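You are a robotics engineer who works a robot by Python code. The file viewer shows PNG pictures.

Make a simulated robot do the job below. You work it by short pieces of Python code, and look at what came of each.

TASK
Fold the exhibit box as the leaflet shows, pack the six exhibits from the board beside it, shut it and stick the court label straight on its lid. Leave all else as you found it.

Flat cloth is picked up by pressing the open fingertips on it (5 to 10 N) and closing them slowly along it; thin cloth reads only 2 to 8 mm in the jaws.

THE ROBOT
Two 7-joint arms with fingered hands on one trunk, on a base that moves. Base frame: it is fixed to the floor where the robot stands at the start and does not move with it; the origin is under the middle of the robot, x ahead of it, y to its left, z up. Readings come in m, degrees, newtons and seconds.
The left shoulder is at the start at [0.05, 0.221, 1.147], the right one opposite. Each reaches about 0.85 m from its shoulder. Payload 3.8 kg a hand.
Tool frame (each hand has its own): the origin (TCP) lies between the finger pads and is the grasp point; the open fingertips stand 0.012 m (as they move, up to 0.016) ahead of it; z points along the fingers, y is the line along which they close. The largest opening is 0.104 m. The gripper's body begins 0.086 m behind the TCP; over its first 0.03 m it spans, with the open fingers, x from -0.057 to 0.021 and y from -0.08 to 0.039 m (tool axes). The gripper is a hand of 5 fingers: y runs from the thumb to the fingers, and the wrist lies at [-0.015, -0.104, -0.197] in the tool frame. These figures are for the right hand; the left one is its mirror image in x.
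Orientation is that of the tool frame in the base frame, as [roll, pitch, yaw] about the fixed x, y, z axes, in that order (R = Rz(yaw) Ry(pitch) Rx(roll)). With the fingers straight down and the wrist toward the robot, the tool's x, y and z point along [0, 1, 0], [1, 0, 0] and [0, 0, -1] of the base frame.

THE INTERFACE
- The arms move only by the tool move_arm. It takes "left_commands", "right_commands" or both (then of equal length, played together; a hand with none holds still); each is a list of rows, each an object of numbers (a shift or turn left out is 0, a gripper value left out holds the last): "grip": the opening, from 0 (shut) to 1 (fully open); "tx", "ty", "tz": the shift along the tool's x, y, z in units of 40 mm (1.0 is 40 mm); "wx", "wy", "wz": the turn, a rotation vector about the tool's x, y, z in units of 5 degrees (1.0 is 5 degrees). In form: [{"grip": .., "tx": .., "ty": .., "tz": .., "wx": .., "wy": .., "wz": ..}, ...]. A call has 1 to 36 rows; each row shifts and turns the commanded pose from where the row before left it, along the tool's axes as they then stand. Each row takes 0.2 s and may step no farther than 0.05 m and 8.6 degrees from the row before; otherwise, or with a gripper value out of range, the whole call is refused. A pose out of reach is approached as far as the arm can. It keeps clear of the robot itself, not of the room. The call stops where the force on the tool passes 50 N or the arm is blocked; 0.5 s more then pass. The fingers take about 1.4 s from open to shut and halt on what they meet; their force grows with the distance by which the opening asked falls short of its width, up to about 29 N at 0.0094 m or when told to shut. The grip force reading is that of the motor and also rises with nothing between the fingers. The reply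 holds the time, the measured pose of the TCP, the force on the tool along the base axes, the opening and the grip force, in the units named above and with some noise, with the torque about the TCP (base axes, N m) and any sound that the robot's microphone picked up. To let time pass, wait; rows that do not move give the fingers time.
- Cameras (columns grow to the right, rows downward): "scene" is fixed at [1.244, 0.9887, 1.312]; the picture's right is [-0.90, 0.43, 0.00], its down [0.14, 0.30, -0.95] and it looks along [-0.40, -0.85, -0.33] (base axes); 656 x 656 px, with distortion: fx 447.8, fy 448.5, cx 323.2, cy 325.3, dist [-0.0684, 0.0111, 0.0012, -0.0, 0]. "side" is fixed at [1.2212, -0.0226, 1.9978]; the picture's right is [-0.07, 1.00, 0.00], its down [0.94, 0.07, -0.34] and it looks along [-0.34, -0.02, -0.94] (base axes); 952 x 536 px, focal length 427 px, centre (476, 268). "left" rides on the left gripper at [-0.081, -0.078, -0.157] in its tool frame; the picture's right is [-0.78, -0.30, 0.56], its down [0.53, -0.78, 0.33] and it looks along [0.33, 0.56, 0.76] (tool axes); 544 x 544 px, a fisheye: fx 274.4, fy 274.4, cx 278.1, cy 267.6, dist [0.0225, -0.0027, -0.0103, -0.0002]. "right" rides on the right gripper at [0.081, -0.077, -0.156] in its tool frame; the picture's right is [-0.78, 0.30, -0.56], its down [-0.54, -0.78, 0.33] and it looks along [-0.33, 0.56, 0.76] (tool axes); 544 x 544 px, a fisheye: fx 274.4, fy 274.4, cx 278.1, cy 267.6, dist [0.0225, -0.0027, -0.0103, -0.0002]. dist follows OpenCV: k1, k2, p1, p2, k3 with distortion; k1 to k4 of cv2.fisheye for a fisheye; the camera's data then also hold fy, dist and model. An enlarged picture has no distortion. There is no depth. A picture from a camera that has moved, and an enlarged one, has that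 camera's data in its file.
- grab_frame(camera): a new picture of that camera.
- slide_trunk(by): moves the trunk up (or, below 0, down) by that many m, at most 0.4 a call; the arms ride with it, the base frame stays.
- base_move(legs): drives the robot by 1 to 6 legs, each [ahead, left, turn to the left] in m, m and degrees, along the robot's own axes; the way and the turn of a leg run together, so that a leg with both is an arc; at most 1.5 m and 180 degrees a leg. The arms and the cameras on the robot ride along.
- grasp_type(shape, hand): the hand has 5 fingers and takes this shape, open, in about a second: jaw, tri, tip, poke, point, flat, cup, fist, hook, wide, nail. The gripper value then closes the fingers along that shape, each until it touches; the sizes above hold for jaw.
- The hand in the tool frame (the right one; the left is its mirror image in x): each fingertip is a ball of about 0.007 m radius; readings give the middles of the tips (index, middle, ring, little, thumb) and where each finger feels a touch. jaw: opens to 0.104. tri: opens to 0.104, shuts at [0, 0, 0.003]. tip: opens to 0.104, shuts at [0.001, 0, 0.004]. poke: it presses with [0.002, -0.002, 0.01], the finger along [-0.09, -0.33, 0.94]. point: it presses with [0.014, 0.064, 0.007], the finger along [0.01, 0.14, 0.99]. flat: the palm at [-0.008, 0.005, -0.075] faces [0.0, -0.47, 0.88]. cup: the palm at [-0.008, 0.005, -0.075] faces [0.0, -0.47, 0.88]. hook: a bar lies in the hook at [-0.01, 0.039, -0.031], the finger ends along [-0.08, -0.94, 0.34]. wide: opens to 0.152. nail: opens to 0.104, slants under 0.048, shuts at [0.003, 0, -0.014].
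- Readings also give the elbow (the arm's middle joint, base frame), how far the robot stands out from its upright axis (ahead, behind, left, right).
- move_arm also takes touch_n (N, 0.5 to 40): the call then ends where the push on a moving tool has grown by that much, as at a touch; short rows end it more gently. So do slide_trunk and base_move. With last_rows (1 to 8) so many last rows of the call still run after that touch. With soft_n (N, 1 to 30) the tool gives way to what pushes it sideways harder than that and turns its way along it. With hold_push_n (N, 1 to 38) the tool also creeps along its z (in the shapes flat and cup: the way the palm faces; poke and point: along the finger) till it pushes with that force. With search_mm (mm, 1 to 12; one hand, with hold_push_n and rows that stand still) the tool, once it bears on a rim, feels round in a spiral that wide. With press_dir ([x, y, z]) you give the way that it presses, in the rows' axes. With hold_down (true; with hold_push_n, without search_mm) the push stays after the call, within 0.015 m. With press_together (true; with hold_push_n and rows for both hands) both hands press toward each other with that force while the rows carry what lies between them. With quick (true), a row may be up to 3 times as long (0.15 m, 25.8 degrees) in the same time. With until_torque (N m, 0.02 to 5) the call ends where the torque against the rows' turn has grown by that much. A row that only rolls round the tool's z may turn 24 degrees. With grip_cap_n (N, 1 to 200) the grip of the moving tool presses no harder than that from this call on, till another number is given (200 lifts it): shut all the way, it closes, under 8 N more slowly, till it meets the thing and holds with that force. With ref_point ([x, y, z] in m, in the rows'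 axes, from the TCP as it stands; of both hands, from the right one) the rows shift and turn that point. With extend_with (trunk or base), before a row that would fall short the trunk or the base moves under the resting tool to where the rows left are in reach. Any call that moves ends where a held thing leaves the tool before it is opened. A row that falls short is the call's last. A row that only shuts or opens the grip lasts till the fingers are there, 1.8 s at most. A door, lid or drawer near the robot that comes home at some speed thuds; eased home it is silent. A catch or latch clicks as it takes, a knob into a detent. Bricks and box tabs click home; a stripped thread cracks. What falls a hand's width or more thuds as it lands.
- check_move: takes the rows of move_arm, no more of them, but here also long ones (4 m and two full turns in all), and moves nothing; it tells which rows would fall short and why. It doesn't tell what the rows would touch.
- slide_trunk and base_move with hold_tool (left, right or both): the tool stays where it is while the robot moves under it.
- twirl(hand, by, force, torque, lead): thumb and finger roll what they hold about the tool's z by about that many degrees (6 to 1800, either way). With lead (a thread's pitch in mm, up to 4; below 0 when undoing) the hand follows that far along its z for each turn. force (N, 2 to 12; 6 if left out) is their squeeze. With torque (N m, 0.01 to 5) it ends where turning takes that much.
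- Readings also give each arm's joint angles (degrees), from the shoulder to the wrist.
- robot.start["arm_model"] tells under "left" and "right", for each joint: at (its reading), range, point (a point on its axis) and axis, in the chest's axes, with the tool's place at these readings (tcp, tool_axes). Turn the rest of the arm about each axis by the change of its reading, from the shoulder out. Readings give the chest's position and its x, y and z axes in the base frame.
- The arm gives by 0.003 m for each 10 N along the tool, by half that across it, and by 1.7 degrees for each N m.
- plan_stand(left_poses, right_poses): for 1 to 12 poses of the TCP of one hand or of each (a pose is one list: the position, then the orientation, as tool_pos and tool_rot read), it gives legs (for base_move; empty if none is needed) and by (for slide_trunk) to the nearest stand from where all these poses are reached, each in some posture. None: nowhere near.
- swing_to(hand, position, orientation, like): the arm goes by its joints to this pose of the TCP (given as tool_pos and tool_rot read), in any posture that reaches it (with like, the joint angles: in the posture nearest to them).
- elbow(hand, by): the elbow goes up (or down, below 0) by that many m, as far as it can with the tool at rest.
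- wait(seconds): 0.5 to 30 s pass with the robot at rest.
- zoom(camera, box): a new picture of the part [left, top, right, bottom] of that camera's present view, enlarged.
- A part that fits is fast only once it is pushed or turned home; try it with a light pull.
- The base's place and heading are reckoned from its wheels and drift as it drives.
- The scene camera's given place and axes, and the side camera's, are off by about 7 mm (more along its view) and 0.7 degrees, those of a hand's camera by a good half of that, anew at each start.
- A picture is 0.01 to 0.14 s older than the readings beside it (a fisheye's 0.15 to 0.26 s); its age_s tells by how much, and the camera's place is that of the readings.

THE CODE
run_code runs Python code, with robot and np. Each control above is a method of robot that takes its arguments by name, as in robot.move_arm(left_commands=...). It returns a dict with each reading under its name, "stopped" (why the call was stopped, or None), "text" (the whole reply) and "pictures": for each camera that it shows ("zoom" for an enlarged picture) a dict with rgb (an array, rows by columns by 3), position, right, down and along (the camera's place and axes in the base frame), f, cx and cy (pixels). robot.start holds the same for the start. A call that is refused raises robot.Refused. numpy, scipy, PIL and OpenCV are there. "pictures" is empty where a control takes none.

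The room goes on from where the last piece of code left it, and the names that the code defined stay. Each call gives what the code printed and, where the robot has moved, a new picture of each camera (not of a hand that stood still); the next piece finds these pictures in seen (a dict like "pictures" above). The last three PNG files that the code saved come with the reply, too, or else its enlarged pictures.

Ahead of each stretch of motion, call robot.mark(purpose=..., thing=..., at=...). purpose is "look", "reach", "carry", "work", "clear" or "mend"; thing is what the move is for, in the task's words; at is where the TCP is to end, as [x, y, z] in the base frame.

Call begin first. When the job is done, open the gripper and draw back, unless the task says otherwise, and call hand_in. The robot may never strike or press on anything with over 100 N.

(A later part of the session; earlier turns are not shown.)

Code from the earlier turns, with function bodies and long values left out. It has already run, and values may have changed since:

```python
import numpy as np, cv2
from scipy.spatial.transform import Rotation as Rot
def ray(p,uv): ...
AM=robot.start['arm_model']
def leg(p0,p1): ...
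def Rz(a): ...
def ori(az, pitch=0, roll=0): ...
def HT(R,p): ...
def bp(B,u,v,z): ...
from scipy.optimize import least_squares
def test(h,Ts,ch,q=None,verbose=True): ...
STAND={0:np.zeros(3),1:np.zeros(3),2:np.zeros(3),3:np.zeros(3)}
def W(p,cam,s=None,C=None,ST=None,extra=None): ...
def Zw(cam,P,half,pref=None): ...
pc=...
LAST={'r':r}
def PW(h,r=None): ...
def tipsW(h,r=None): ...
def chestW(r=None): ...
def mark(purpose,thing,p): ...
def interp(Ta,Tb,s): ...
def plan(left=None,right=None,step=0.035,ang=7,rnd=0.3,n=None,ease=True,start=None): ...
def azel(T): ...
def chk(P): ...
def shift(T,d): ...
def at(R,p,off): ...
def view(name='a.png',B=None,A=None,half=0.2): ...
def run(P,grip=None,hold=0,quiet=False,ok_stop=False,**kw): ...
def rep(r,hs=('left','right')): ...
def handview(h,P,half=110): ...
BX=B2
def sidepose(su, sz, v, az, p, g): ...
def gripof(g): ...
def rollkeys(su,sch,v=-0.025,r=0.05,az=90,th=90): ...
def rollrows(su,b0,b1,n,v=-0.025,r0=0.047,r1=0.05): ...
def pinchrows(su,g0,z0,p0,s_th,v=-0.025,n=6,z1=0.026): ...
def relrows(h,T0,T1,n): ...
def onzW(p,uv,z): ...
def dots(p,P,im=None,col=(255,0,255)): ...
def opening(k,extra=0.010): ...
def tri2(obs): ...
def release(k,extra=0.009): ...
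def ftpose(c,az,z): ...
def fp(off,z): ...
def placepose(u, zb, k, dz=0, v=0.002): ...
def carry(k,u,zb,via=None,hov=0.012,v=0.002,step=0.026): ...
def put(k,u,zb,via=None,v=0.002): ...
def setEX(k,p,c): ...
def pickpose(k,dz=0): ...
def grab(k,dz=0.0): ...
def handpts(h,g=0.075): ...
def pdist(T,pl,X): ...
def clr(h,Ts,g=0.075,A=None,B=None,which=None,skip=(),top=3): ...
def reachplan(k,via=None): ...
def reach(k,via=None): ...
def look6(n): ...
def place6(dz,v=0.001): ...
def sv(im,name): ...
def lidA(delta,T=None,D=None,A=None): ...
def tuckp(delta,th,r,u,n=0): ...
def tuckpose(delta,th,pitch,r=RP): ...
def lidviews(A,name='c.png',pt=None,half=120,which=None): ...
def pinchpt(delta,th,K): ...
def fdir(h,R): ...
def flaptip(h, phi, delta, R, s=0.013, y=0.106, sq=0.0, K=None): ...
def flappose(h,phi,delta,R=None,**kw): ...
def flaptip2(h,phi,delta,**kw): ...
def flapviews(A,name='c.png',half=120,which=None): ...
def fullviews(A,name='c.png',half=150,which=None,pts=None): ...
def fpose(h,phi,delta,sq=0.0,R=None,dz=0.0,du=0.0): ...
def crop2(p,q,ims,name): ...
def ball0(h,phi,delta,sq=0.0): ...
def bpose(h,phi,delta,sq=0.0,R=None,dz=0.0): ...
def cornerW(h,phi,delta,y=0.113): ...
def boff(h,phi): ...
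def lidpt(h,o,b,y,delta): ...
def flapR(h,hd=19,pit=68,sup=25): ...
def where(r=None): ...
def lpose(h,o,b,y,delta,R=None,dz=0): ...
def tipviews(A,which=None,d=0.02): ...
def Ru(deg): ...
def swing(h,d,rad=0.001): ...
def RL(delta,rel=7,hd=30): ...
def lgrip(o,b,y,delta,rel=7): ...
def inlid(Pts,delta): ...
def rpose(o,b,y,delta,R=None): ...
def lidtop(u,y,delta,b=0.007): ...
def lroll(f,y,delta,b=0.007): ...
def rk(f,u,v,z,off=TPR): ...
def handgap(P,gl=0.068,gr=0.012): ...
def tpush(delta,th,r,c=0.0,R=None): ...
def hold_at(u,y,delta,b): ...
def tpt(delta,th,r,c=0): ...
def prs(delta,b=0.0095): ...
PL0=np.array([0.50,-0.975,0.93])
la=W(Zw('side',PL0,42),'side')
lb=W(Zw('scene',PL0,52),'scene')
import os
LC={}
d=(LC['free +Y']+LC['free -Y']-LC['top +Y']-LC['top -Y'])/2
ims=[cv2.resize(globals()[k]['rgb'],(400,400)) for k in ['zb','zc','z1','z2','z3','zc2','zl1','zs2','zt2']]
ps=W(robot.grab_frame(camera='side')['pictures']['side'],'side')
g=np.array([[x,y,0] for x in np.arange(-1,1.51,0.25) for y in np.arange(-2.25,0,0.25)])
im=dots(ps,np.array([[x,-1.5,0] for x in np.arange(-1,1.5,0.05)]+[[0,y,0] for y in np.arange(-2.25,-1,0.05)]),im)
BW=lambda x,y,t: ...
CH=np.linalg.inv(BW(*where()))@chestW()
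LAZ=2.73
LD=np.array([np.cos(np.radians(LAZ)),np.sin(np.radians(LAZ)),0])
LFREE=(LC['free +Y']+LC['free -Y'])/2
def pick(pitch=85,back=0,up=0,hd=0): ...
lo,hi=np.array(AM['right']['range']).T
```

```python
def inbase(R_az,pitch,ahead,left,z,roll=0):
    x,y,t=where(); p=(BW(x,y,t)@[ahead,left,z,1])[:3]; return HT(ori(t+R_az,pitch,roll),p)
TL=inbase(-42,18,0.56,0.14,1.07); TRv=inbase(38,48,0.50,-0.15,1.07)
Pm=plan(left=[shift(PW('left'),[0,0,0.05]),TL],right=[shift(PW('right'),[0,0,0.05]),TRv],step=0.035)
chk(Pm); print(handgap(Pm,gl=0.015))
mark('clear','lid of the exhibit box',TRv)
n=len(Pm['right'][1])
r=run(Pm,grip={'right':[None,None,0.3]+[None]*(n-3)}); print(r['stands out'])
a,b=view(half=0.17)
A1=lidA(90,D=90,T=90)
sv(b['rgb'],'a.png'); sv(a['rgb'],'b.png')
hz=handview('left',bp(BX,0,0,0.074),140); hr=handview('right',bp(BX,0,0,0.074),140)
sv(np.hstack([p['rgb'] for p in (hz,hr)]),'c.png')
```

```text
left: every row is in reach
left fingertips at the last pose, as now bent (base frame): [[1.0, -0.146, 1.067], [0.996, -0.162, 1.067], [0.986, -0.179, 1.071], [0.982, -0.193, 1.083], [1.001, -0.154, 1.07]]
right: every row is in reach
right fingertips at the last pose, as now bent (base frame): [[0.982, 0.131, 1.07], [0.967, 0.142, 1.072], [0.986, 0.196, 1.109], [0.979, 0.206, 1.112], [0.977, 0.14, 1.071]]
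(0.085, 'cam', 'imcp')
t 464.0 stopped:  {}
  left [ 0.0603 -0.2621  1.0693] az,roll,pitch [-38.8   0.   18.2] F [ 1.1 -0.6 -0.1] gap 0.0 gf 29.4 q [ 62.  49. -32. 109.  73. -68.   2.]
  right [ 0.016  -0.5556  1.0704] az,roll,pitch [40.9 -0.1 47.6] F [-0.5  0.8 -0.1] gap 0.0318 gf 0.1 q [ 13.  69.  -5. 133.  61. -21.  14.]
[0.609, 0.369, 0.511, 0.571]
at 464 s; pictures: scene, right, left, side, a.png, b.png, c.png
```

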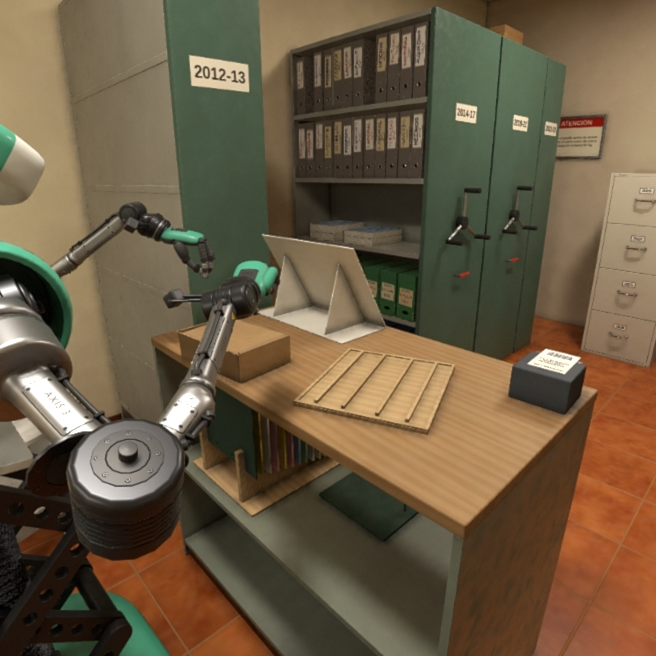

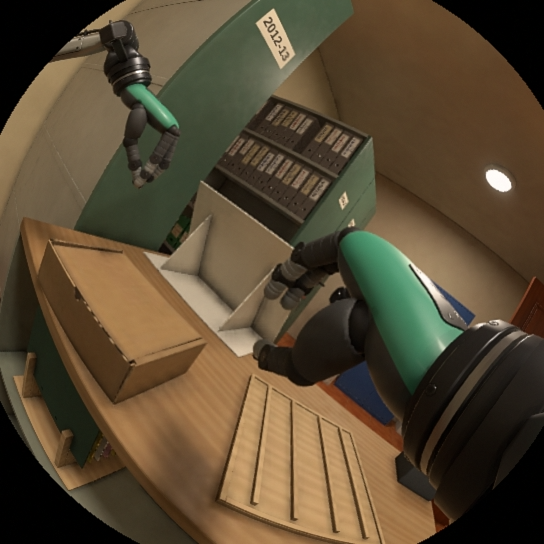

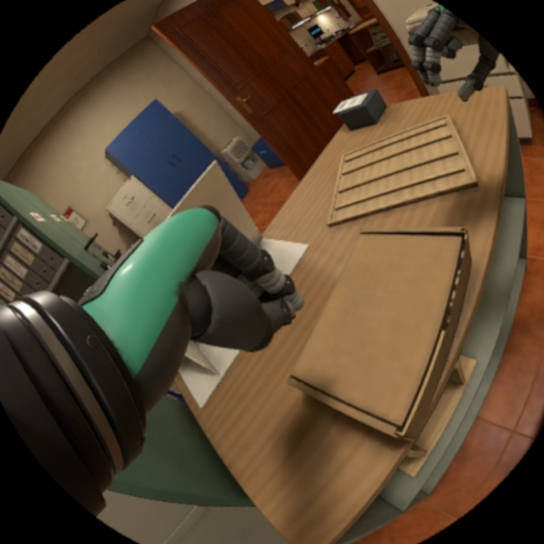

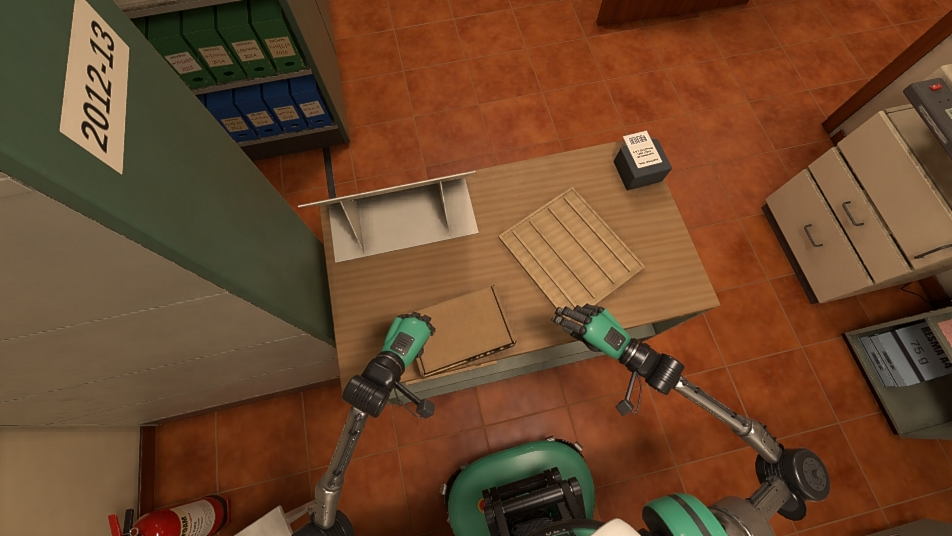

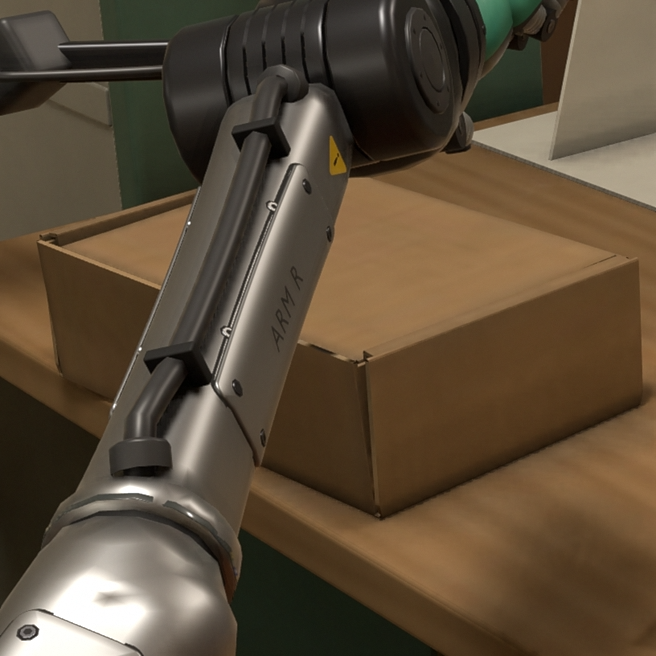

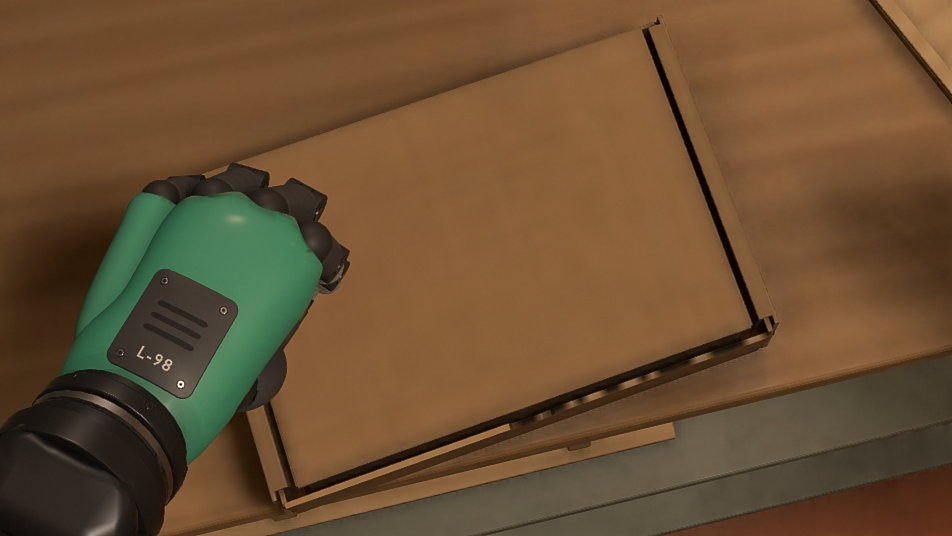

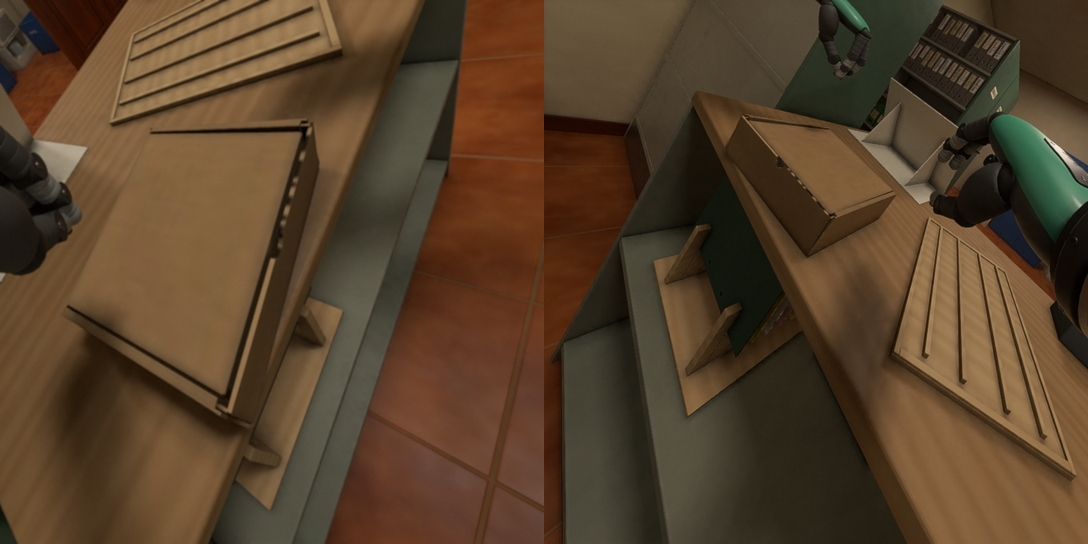

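```python
p0=where(); HOME=list(p0)
way=[p0,[-0.475,-1.05,3.0],[0.0,-1.49,88.0],[0.42,-1.47,88.0]]
legs=[leg(way[i],way[i+1]) for i in range(3)]; print(np.round(legs,3))
mark('reach','court label',BW(*way[-1])@np.linalg.inv(BW(*p0))@PW('right'))
r=robot.base_move(legs=legs); LAST['r']=r; rep(r); print(np.round(where(),3))
ps=W(r['pictures']['side'],'side'); pc=W(r['pictures']['scene'],'scene')
TP_=np.vstack([tipsW('left')[[0]],tipsW('right')[[0,4]]])
sv(dots(ps,TP_),'a.png'); sv(dots(pc,TP_),'b.png')
```

```text
[[-1.50e-02 -6.19e-01 -1.03e-01]
 [ 2.10e-02 -7.11e-01  8.50e+01]
 [ 3.50e-02 -4.19e-01  0.00e+00]]
t 474.6 stopped:  {'cut short': 'leg 2'}
  left [ 0.2948 -0.9144  1.0686] az,roll,pitch [47.5  0.  17.8] F [ 0.7  0.  -0.2] gap 0.0 gf 28.6 q [ 62.  49. -32. 108.  73. -68.   1.]
  right [ 0.5842 -0.9775  1.0694] az,roll,pitch [127.3   0.   47.5] F [ 0.2 -0.1 -0.8] gap 0.0318 gf 0.2 q [ 13.  69.  -4. 133.  61. -21.  14.]
[ 0.428 -1.476 89.503]
Traceback (most recent call last):
  File "code196", line 6, in <module>
    ps=W(r['pictures']['side'],'side'); pc=W(r['pictures']['scene'],'scene')
         ~~~~~~~~~~~~~^^^^^^^^
KeyError: 'side'
at 475 s; pictures: scene, right, left, side
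```

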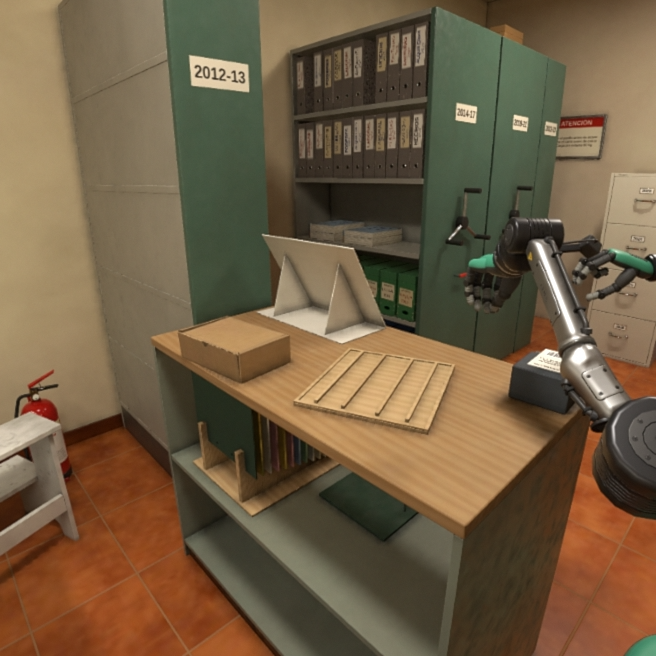

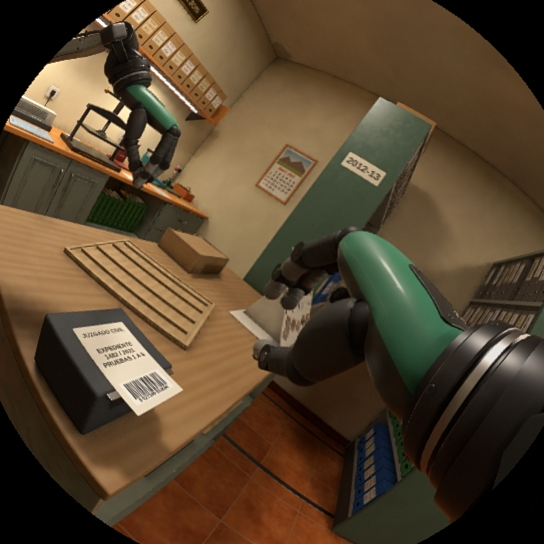

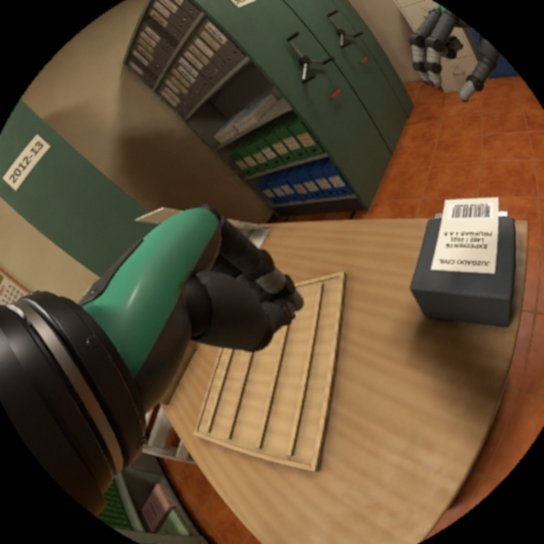

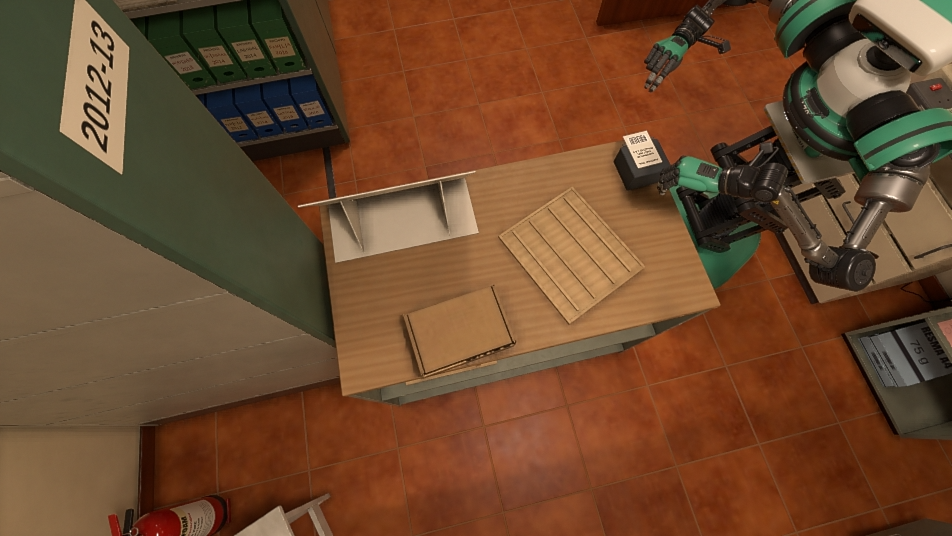

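```python
print(r['text'][:600])
STAND[5]=STAND[4].copy(); CUR=5
LCEN=np.mean([LC[k] for k in ('free +Y','free -Y','top +Y','top -Y')],0)
hz=handview('left',LCEN,65); hr=handview('right',LCEN,85)
LP=np.array([LC[k] for k in ('free +Y','free -Y','top +Y','top -Y')])
sv(np.hstack([dots(p,LP) for p in (hz,hr)]),'c.png')
a2=W(Zw('side',tipsW('right')[0],30),'side'); b2=W(Zw('scene',tipsW('right')[0],40),'scene')
sv(dots(a2,tipsW('right')[[0,1,4]]),'a.png'); sv(dots(b2,tipsW('right')[[0,1,4]]),'b.png')
```

```text
time_s: 474.6
left_tool_pos: [0.6206, 0.4239, 1.0686]
left_tool_rot: [162.2, 0.0, -28.9]
left_force: [-0.7, -0.2, -0.2]
left_ft_torque: [-0.04, -0.02, 0.02]
left_finger_gap: 0.0
left_gripper_force: 28.6
left_shape: jaw
left_fingertips: [[-0.0072, 0.0041, 0.0048], [0.009, 0.0008, 0.0025], [0.0274, 0.0037, 0.0001], [0.0432, 0.0054, -0.012], [0.0, 0.0017, 0.0]]
left_joint angles: [62.1, 48.7, -32.5, 108.5, 73.2, -68.4, 1.4]
left_elbow: [0.8273, 0.8104, 1.051]
right_tool_pos: [0.3245, 0.4172, 1.0694]
right_tool_rot: [132.5, 0.0, 50.9]
right_force: [-0.2, 0.1, -0.8]
right_ft_torque: [-0.04, 0.01, 0
at 475 s; pictures: c.png, a.png, b.png
```

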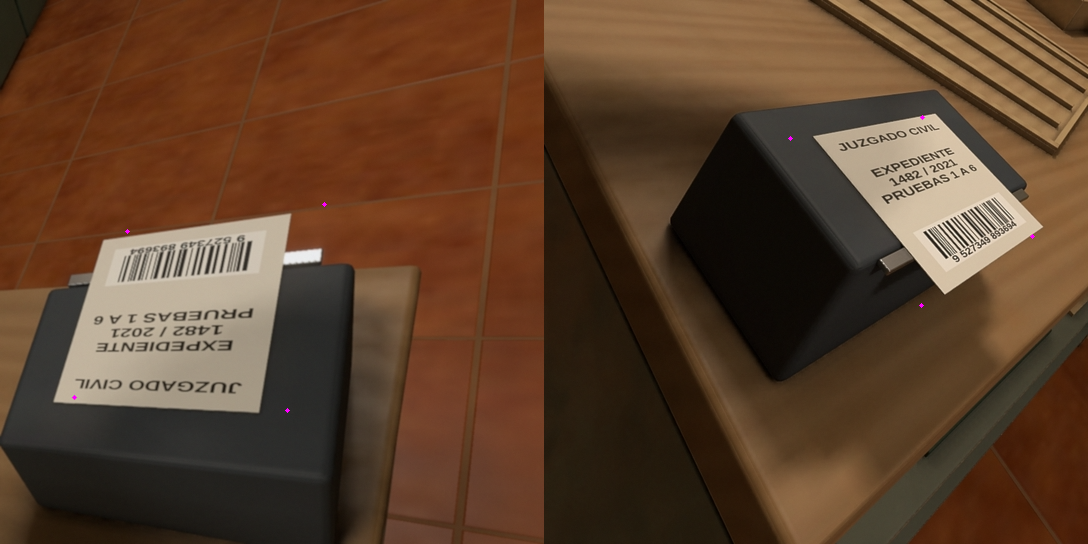

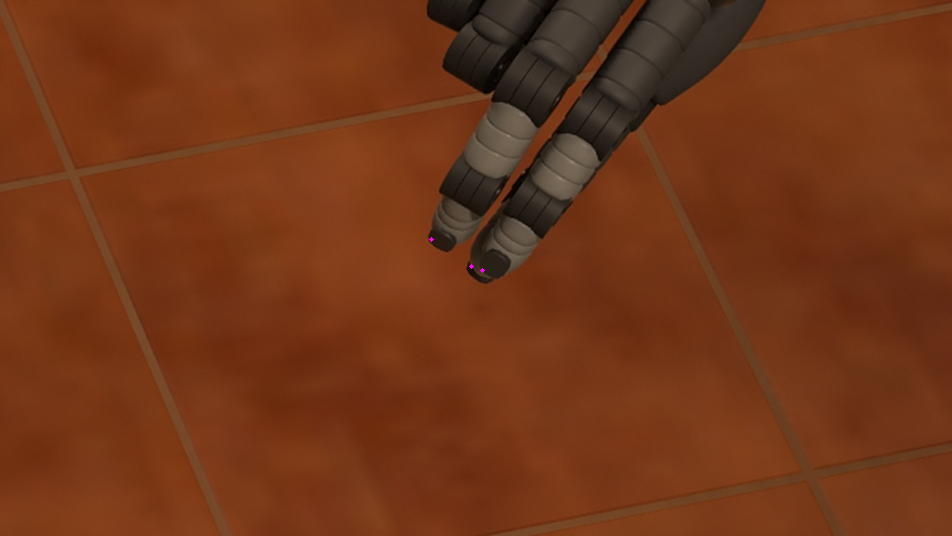

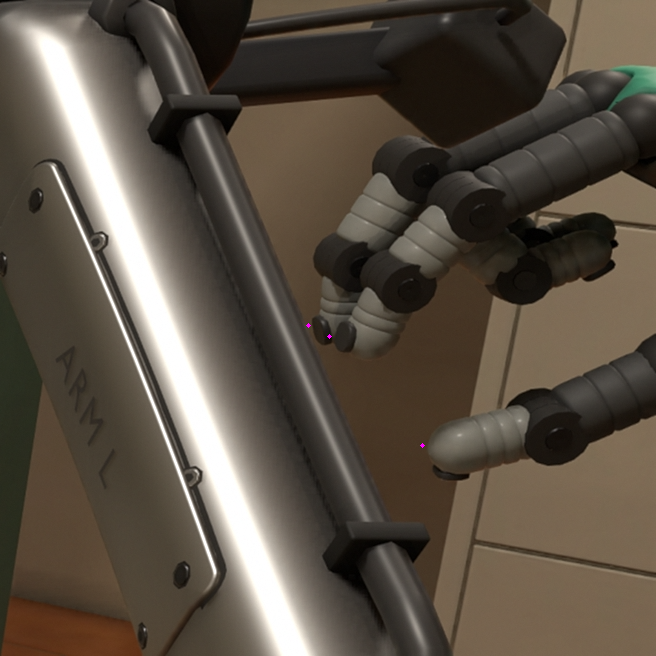

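```python
def fitstand(handobs,tipobs,centre,dz=True):
    # handobs: (hand picture in W, known point, pixel); tipobs: (fixed picture, kinematic point in W, pixel)
    def Tof(x): return HT(np.eye(3),np.r_[centre[:2],0]+[x[0],x[1],x[3]])@HT(Rz(x[2]*100),[0,0,0])@HT(np.eye(3),-np.r_[centre[:2],0])
    def f(x):
        T=Tof(x); out=[]
        for p,X,uv in handobs:
            d=T[:3,:3]@ray(p,uv); d/=np.linalg.norm(d); out.append(np.cross(d,X-(T@np.r_[p['position'],1])[:3]))
        for p,X,uv in tipobs:
            d=ray(p,uv); d=d/np.linalg.norm(d); out.append(np.cross(d,(T@np.r_[X,1])[:3]-p['position']))
        return np.r_[np.concatenate(out),x[3]*0.3]*1000
    s=least_squares(f,np.zeros(4)); print('shift mm',np.round(s.x[[0,1,3]]*1000,1),'yaw',round(s.x[2]*100,2),'res',np.round(np.linalg.norm(s.fun[:-1].reshape(-1,3),axis=1),1))
    x=s.x.copy(); x[3]=0; d=STAND[CUR]; T=Tof(x)@HT(Rz(np.degrees(d[2])),[d[0],d[1],0])
    return np.array([T[0,3],T[1,3],np.arctan2(T[1,0],T[0,0])]),s.x[3]
tr=tipsW('right')
ho=[(hz,LP[0],(103,240)),(hz,LP[1],(291,213)),(hz,LP[2],(54,403)),(hz,LP[3],(260,413)),(hr,LP[0],(499,227)),(hr,LP[1],(401,294)),(hr,LP[2],(392,114)),(hr,LP[3],(269,136))]
to=[(a2,tr[0],(500,258)),(a2,tr[1],(450,229)),(b2,tr[0],(366,335)),(b2,tr[1],(338,324)),(b2,tr[4],(456,447))]
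print('hand only'); fitstand(ho,[],LCEN); print('right only'); fitstand(ho[4:],to,LCEN)
s5,dz5=fitstand(ho,to,LCEN); STAND[5]=s5; print(np.round(where(),3),dz5)
print([l for l in r['text'].split('\n') if 'cut' in l])
```

```text
hand only
shift mm [  1.  -10.8   1.7] yaw -1.18 res [0.9 1.7 1.7 2.2 1.4 1.4 2.4 1.3]
right only
shift mm [ 1.1 -9.7  0.5] yaw 0.82 res [2.3 3.7 0.8 1.8 2.8 2.1 1.3 1.3 0.5]
shift mm [ 1.6 -9.3  0.8] yaw 0.13 res [2.8 1.3 2.5 1.9 2.4 3.8 1.9 2.3 2.8 2.3 0.9 1.8 0.9]
[ 0.431 -1.485 89.632] 0.0007547706724962449
['cut short: leg 2']
at 475 s; pictures: none, as the robot has not moved
```

```python
PK=pick(86); PKpre=pick(86,0.038,0.001)
via=HT(interp(PW('right'),PKpre,0.75)[:3,:3],PKpre[:3,3]+0.035*LD+[0,0,0.035])
Pm=plan(right=[via,PKpre]); print(np.round([T[:3,3] for T in Pm['right'][1]],3)); chk({'right':(PW('right'),Pm['right'][1]+[PK])})
mark('reach','court label',PK)
r=run(Pm)
print(np.round(tipsW('right'),4), np.round(r['right_fingertips'],4))
mid=(tipsW('right')[0]+LFREE)/2
a2=W(Zw('side',mid,30),'side'); b2=W(Zw('scene',mid,40),'scene')
sv(dots(a2,np.vstack([tipsW('right')[[0,1,4]],LP])),'a.png'); sv(dots(b2,np.vstack([tipsW('right')[[0,1,4]],LP])),'b.png')
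hz=handview('left',mid,50); hr=handview('right',mid-0.02*LD,100)
sv(np.hstack([dots(p,np.vstack([tipsW('right')[[0,1,4]],LP])) for p in (hz,hr)]),'c.png')
```

```text
[[ 0.588 -0.986  1.061]
 [ 0.591 -0.984  1.048]
 [ 0.594 -0.982  1.035]
 [ 0.597 -0.981  1.022]
 [ 0.6   -0.979  1.008]
 [ 0.602 -0.978  0.995]
 [ 0.602 -0.977  0.982]
 [ 0.602 -0.976  0.968]
 [ 0.599 -0.975  0.955]
 [ 0.591 -0.975  0.942]
 [ 0.582 -0.975  0.932]
 [ 0.576 -0.975  0.927]]
right: every row is in reach
right fingertips at the last pose, as now bent (base frame): [[0.376, 0.43, 0.95], [0.381, 0.413, 0.951], [0.327, 0.381, 0.925], [0.323, 0.368, 0.924], [0.374, 0.421, 0.905]]
t 479.1 stopped:  {}
  right [ 0.5765 -0.9754  0.9283] az,roll,pitch [-177.1   -0.2   86.1] F [ 0.2 -0.   0.1] gap 0.0318 gf 0.0 q [ 52.  33. -56.  47.   2.  98.  69.]
[[ 0.5715 -0.9852  0.9509]
 [ 0.5707 -0.967   0.9498]
 [ 0.6308 -0.9474  0.9249]
 [ 0.6369 -0.9357  0.9247]
 [ 0.5764 -0.9753  0.9044]] [[ 0.0095  0.023   0.0039]
 [-0.0087  0.0218  0.0039]
 [-0.0251 -0.0073 -0.0553]
 [-0.0365 -0.008  -0.062 ]
 [ 0.     -0.0238  0.0017]]
at 479 s; pictures: scene, right, side, a.png, b.png, c.png
```

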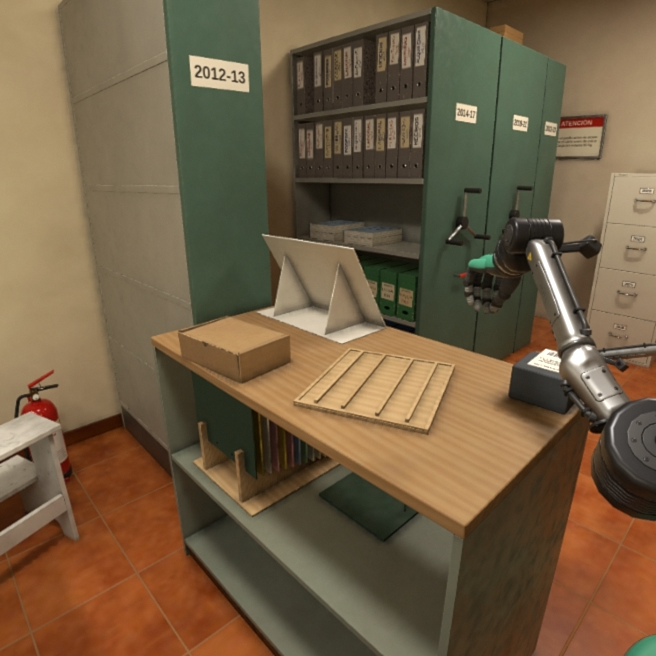

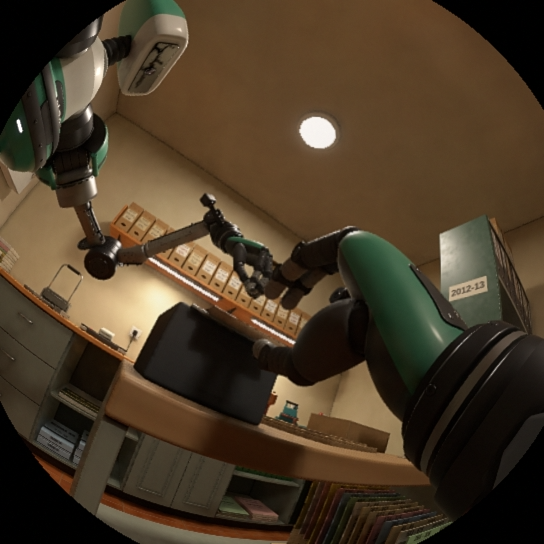

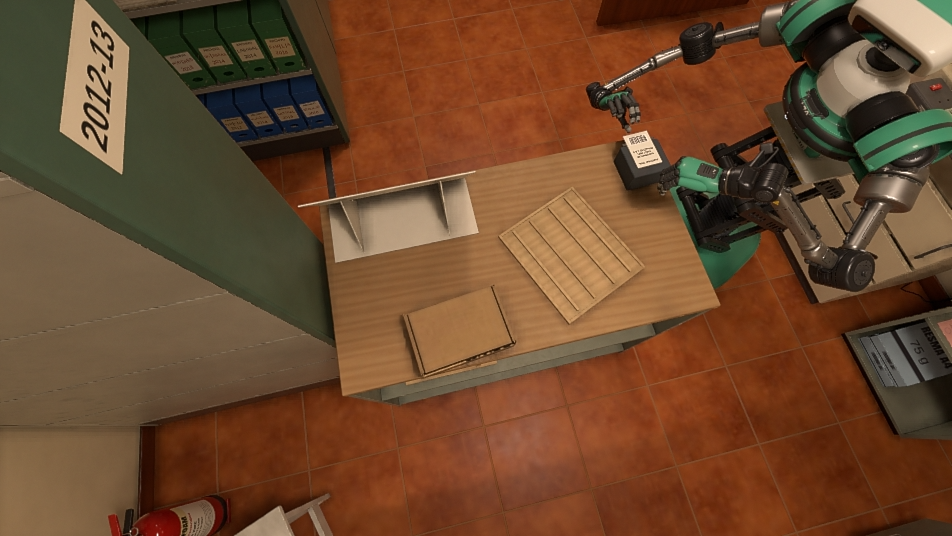

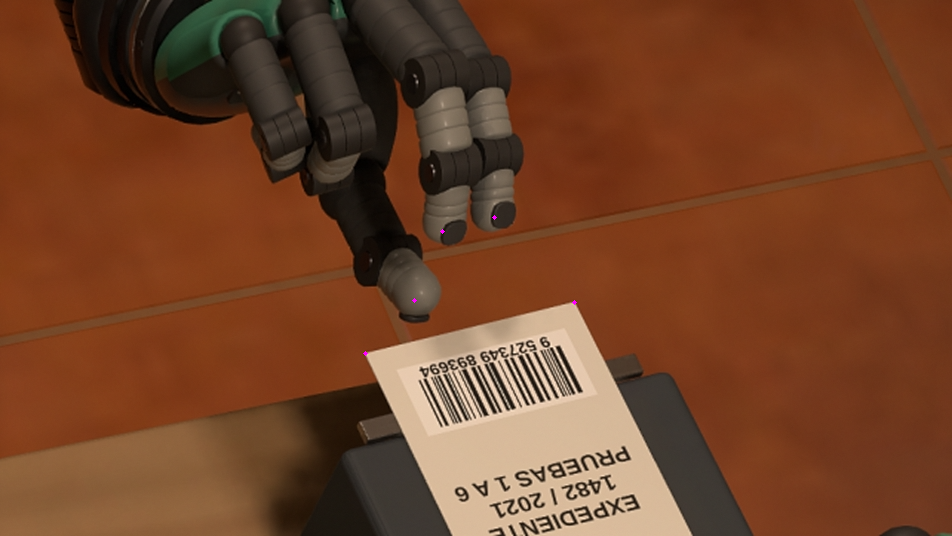

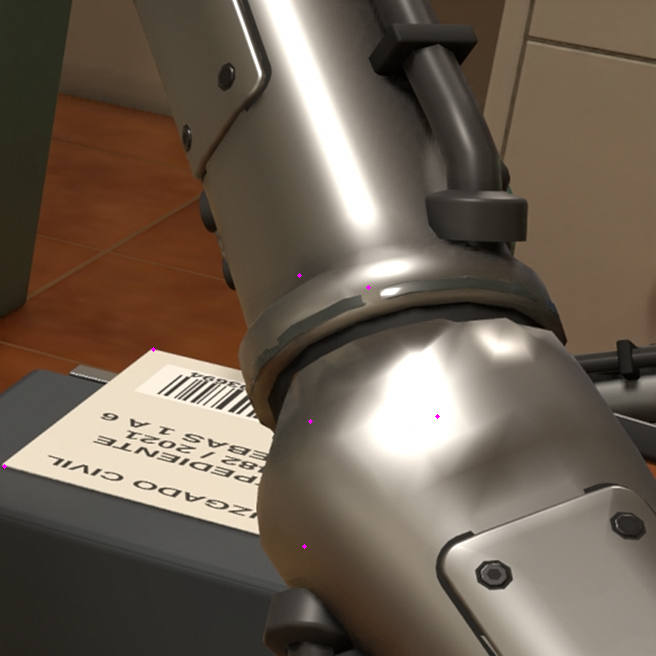

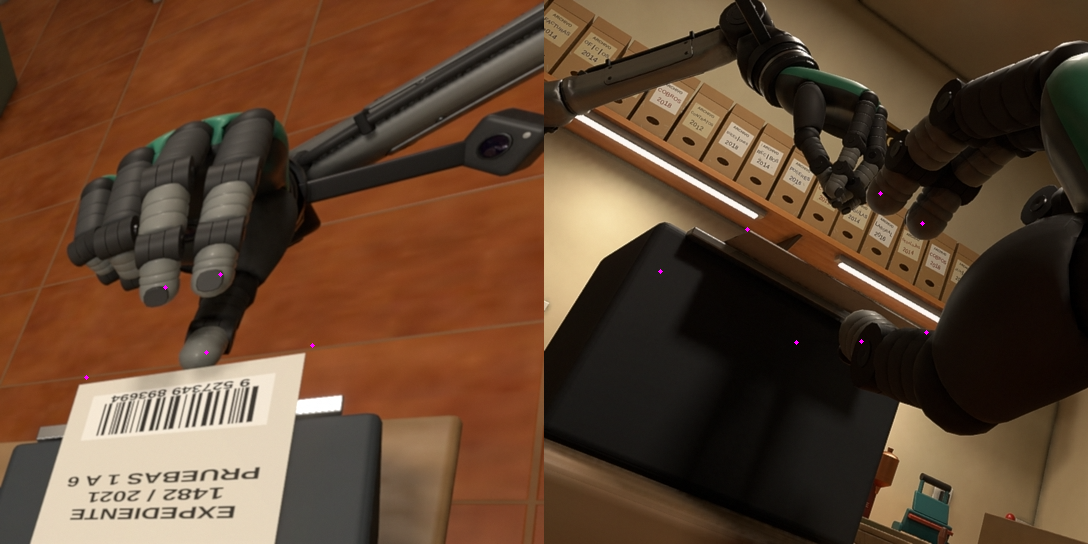

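```python
PK=pick(86,-0.0022,0.0005)
Pm=plan(right=[PK],n=4,ease=False)
mark('reach','court label',PK)
r=run(Pm,grip={'right':[0.14,None,None,None]})
r=robot.move_arm(right_commands=[dict(grip=0.0)],grip_cap_n=7); LAST['r']=r; rep(r,['right'])
print(np.round(tipsW('right')[[0,1,4]],4), np.round(r['right_fingertips'],4)[[0,1,4]])
mid=LFREE-0.03*LD
a2=W(Zw('side',mid,34),'side')
sv(dots(a2,LP),'a.png')
hz=handview('left',mid,60); hr=handview('right',LFREE,80)
sv(np.hstack([p['rgb'] for p in (hz,hr)]),'c.png')
```

```text
t 480.5 stopped:  {}
  right [ 0.5373 -0.9785  0.9271] az,roll,pitch [-1.772e+02  1.000e-01  8.590e+01] F [-0.1 -0.2  1.4] gap 0.0145 gf 0.0 q [ 50.  32. -57.  52.   1.  92.  67.]
t 481.6 stopped:  {'left_mean force': [-0.07, -0.04, 0.01], 'right_mean force': [0.15, -0.08, -0.2], 'right_touch': [[0.0091, -0.0007, 0.0032], [-0.0087, 0.0002, 0.0036], None, None, [0.0002, -0.0007, 0.002]]}
  right [ 0.5373 -0.9785  0.9274] az,roll,pitch [-1.772e+02  1.000e-01  8.580e+01] F [-0.4  0.7  1. ] gap 0.0 gf 7.1 q [ 50.  32. -57.  52.   1.  92.  67.]
[[ 0.5331 -0.9873  0.9318]
 [ 0.5339 -0.9699  0.9334]
 [ 0.535  -0.9792  0.921 ]] [[ 0.0086  0.0047  0.0043]
 [-0.0088  0.0062  0.0026]
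 [ 0.0005 -0.0062  0.0028]]
at 482 s; pictures: scene, right, side, a.png, c.png
```

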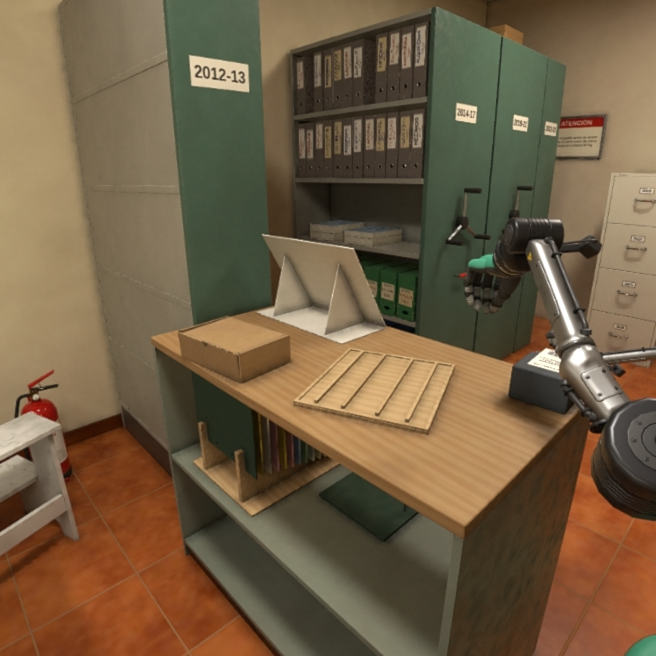

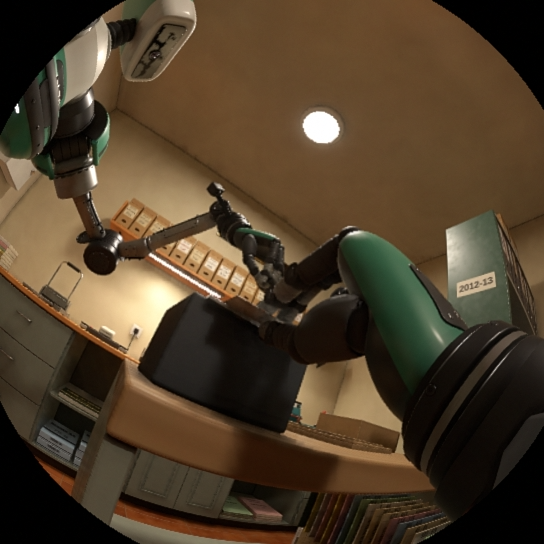

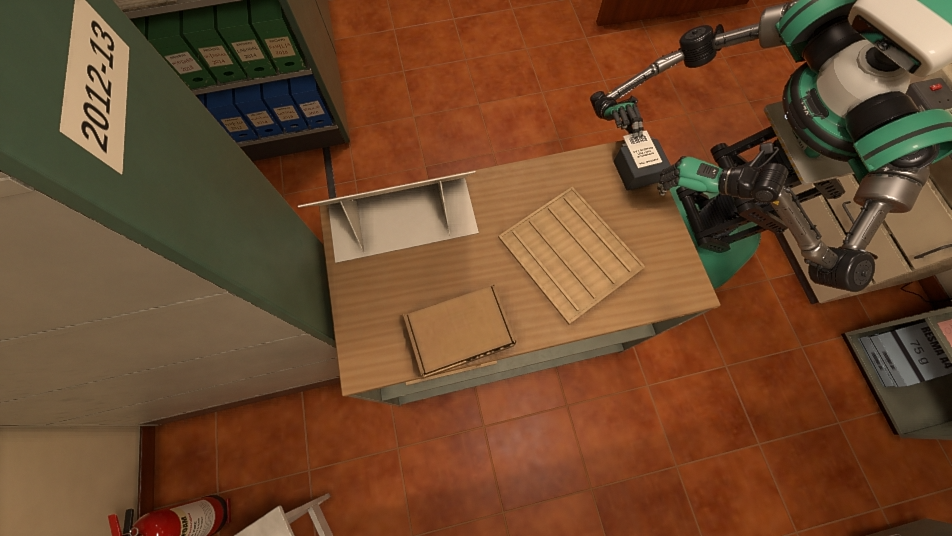

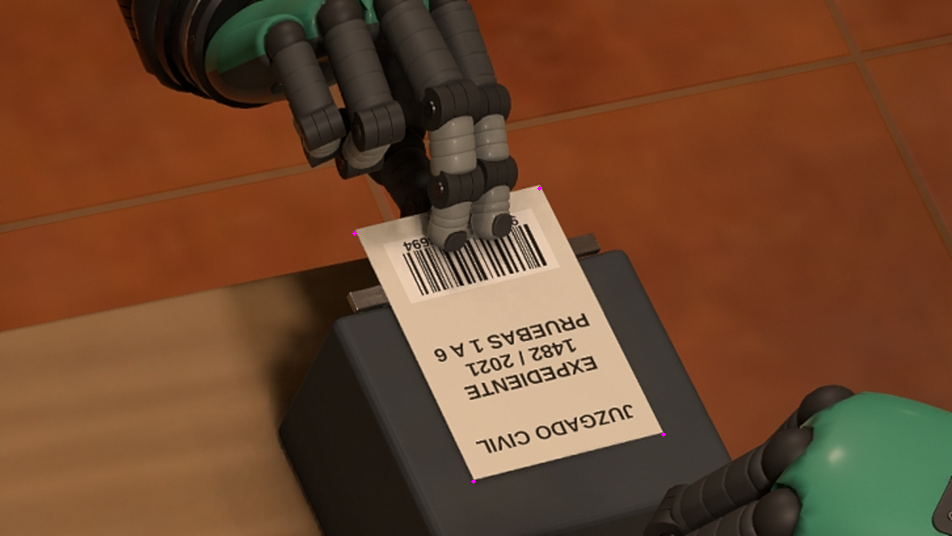

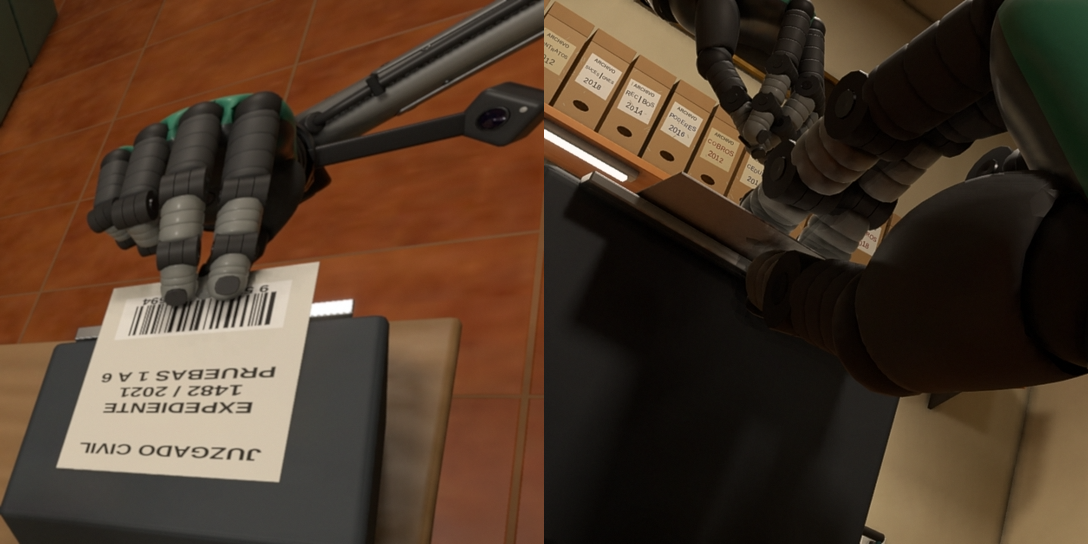

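```python
LTOP=(LC['top +Y']+LC['top -Y'])/2; LAX=np.cross(LD,[0,0,1.0])
Tp0=PW('right')
def peel(deg):
    R=Rot.from_rotvec(LAX*np.radians(deg)).as_matrix(); return HT(R@Tp0[:3,:3],LTOP+R@(Tp0[:3,3]-LTOP))
print(np.round(peel(9)[:3,3]-Tp0[:3,3],4),azel(peel(9)))
mark('work','court label',peel(9))
r=run({'right':(Tp0,[peel(d) for d in (2,5,9)])},ok_stop=True,touch_n=4)
print(np.round(r['right_fingertips'],4)[[0,1,4]])
a2=W(Zw('side',mid,34),'side'); b2=W(Zw('scene',mid,40),'scene')
sv(dots(a2,LP),'a.png'); sv(dots(b2,LP),'b.png')
hz=handview('left',mid,60); hr=handview('right',LFREE-0.02*LD,80)
sv(np.hstack([p['rgb'] for p in (hz,hr)]),'c.png')
```

```text
[-0.0016 -0.0001  0.0163] [-1.772e+02  1.000e-01  7.680e+01]
t 482.8 stopped:  {'right_touch': [[0.009, -0.0012, 0.004], [-0.0088, -0.0007, 0.0039], None, None, [0.0003, -0.0013, 0.0021]]}
  right [ 0.5346 -0.9786  0.9426] az,roll,pitch [-1.772e+02 -1.000e-01  7.710e+01] F [ 0.1 -0.2  0.6] gap 0.0 gf 6.9 q [ 52.  39. -58.  62.  -3.  84.  70.]
[[ 0.0086  0.0047  0.0043]
 [-0.009   0.005   0.0033]
 [ 0.0005 -0.0062  0.0028]]
at 483 s; pictures: scene, right, side, a.png, b.png, c.png
```

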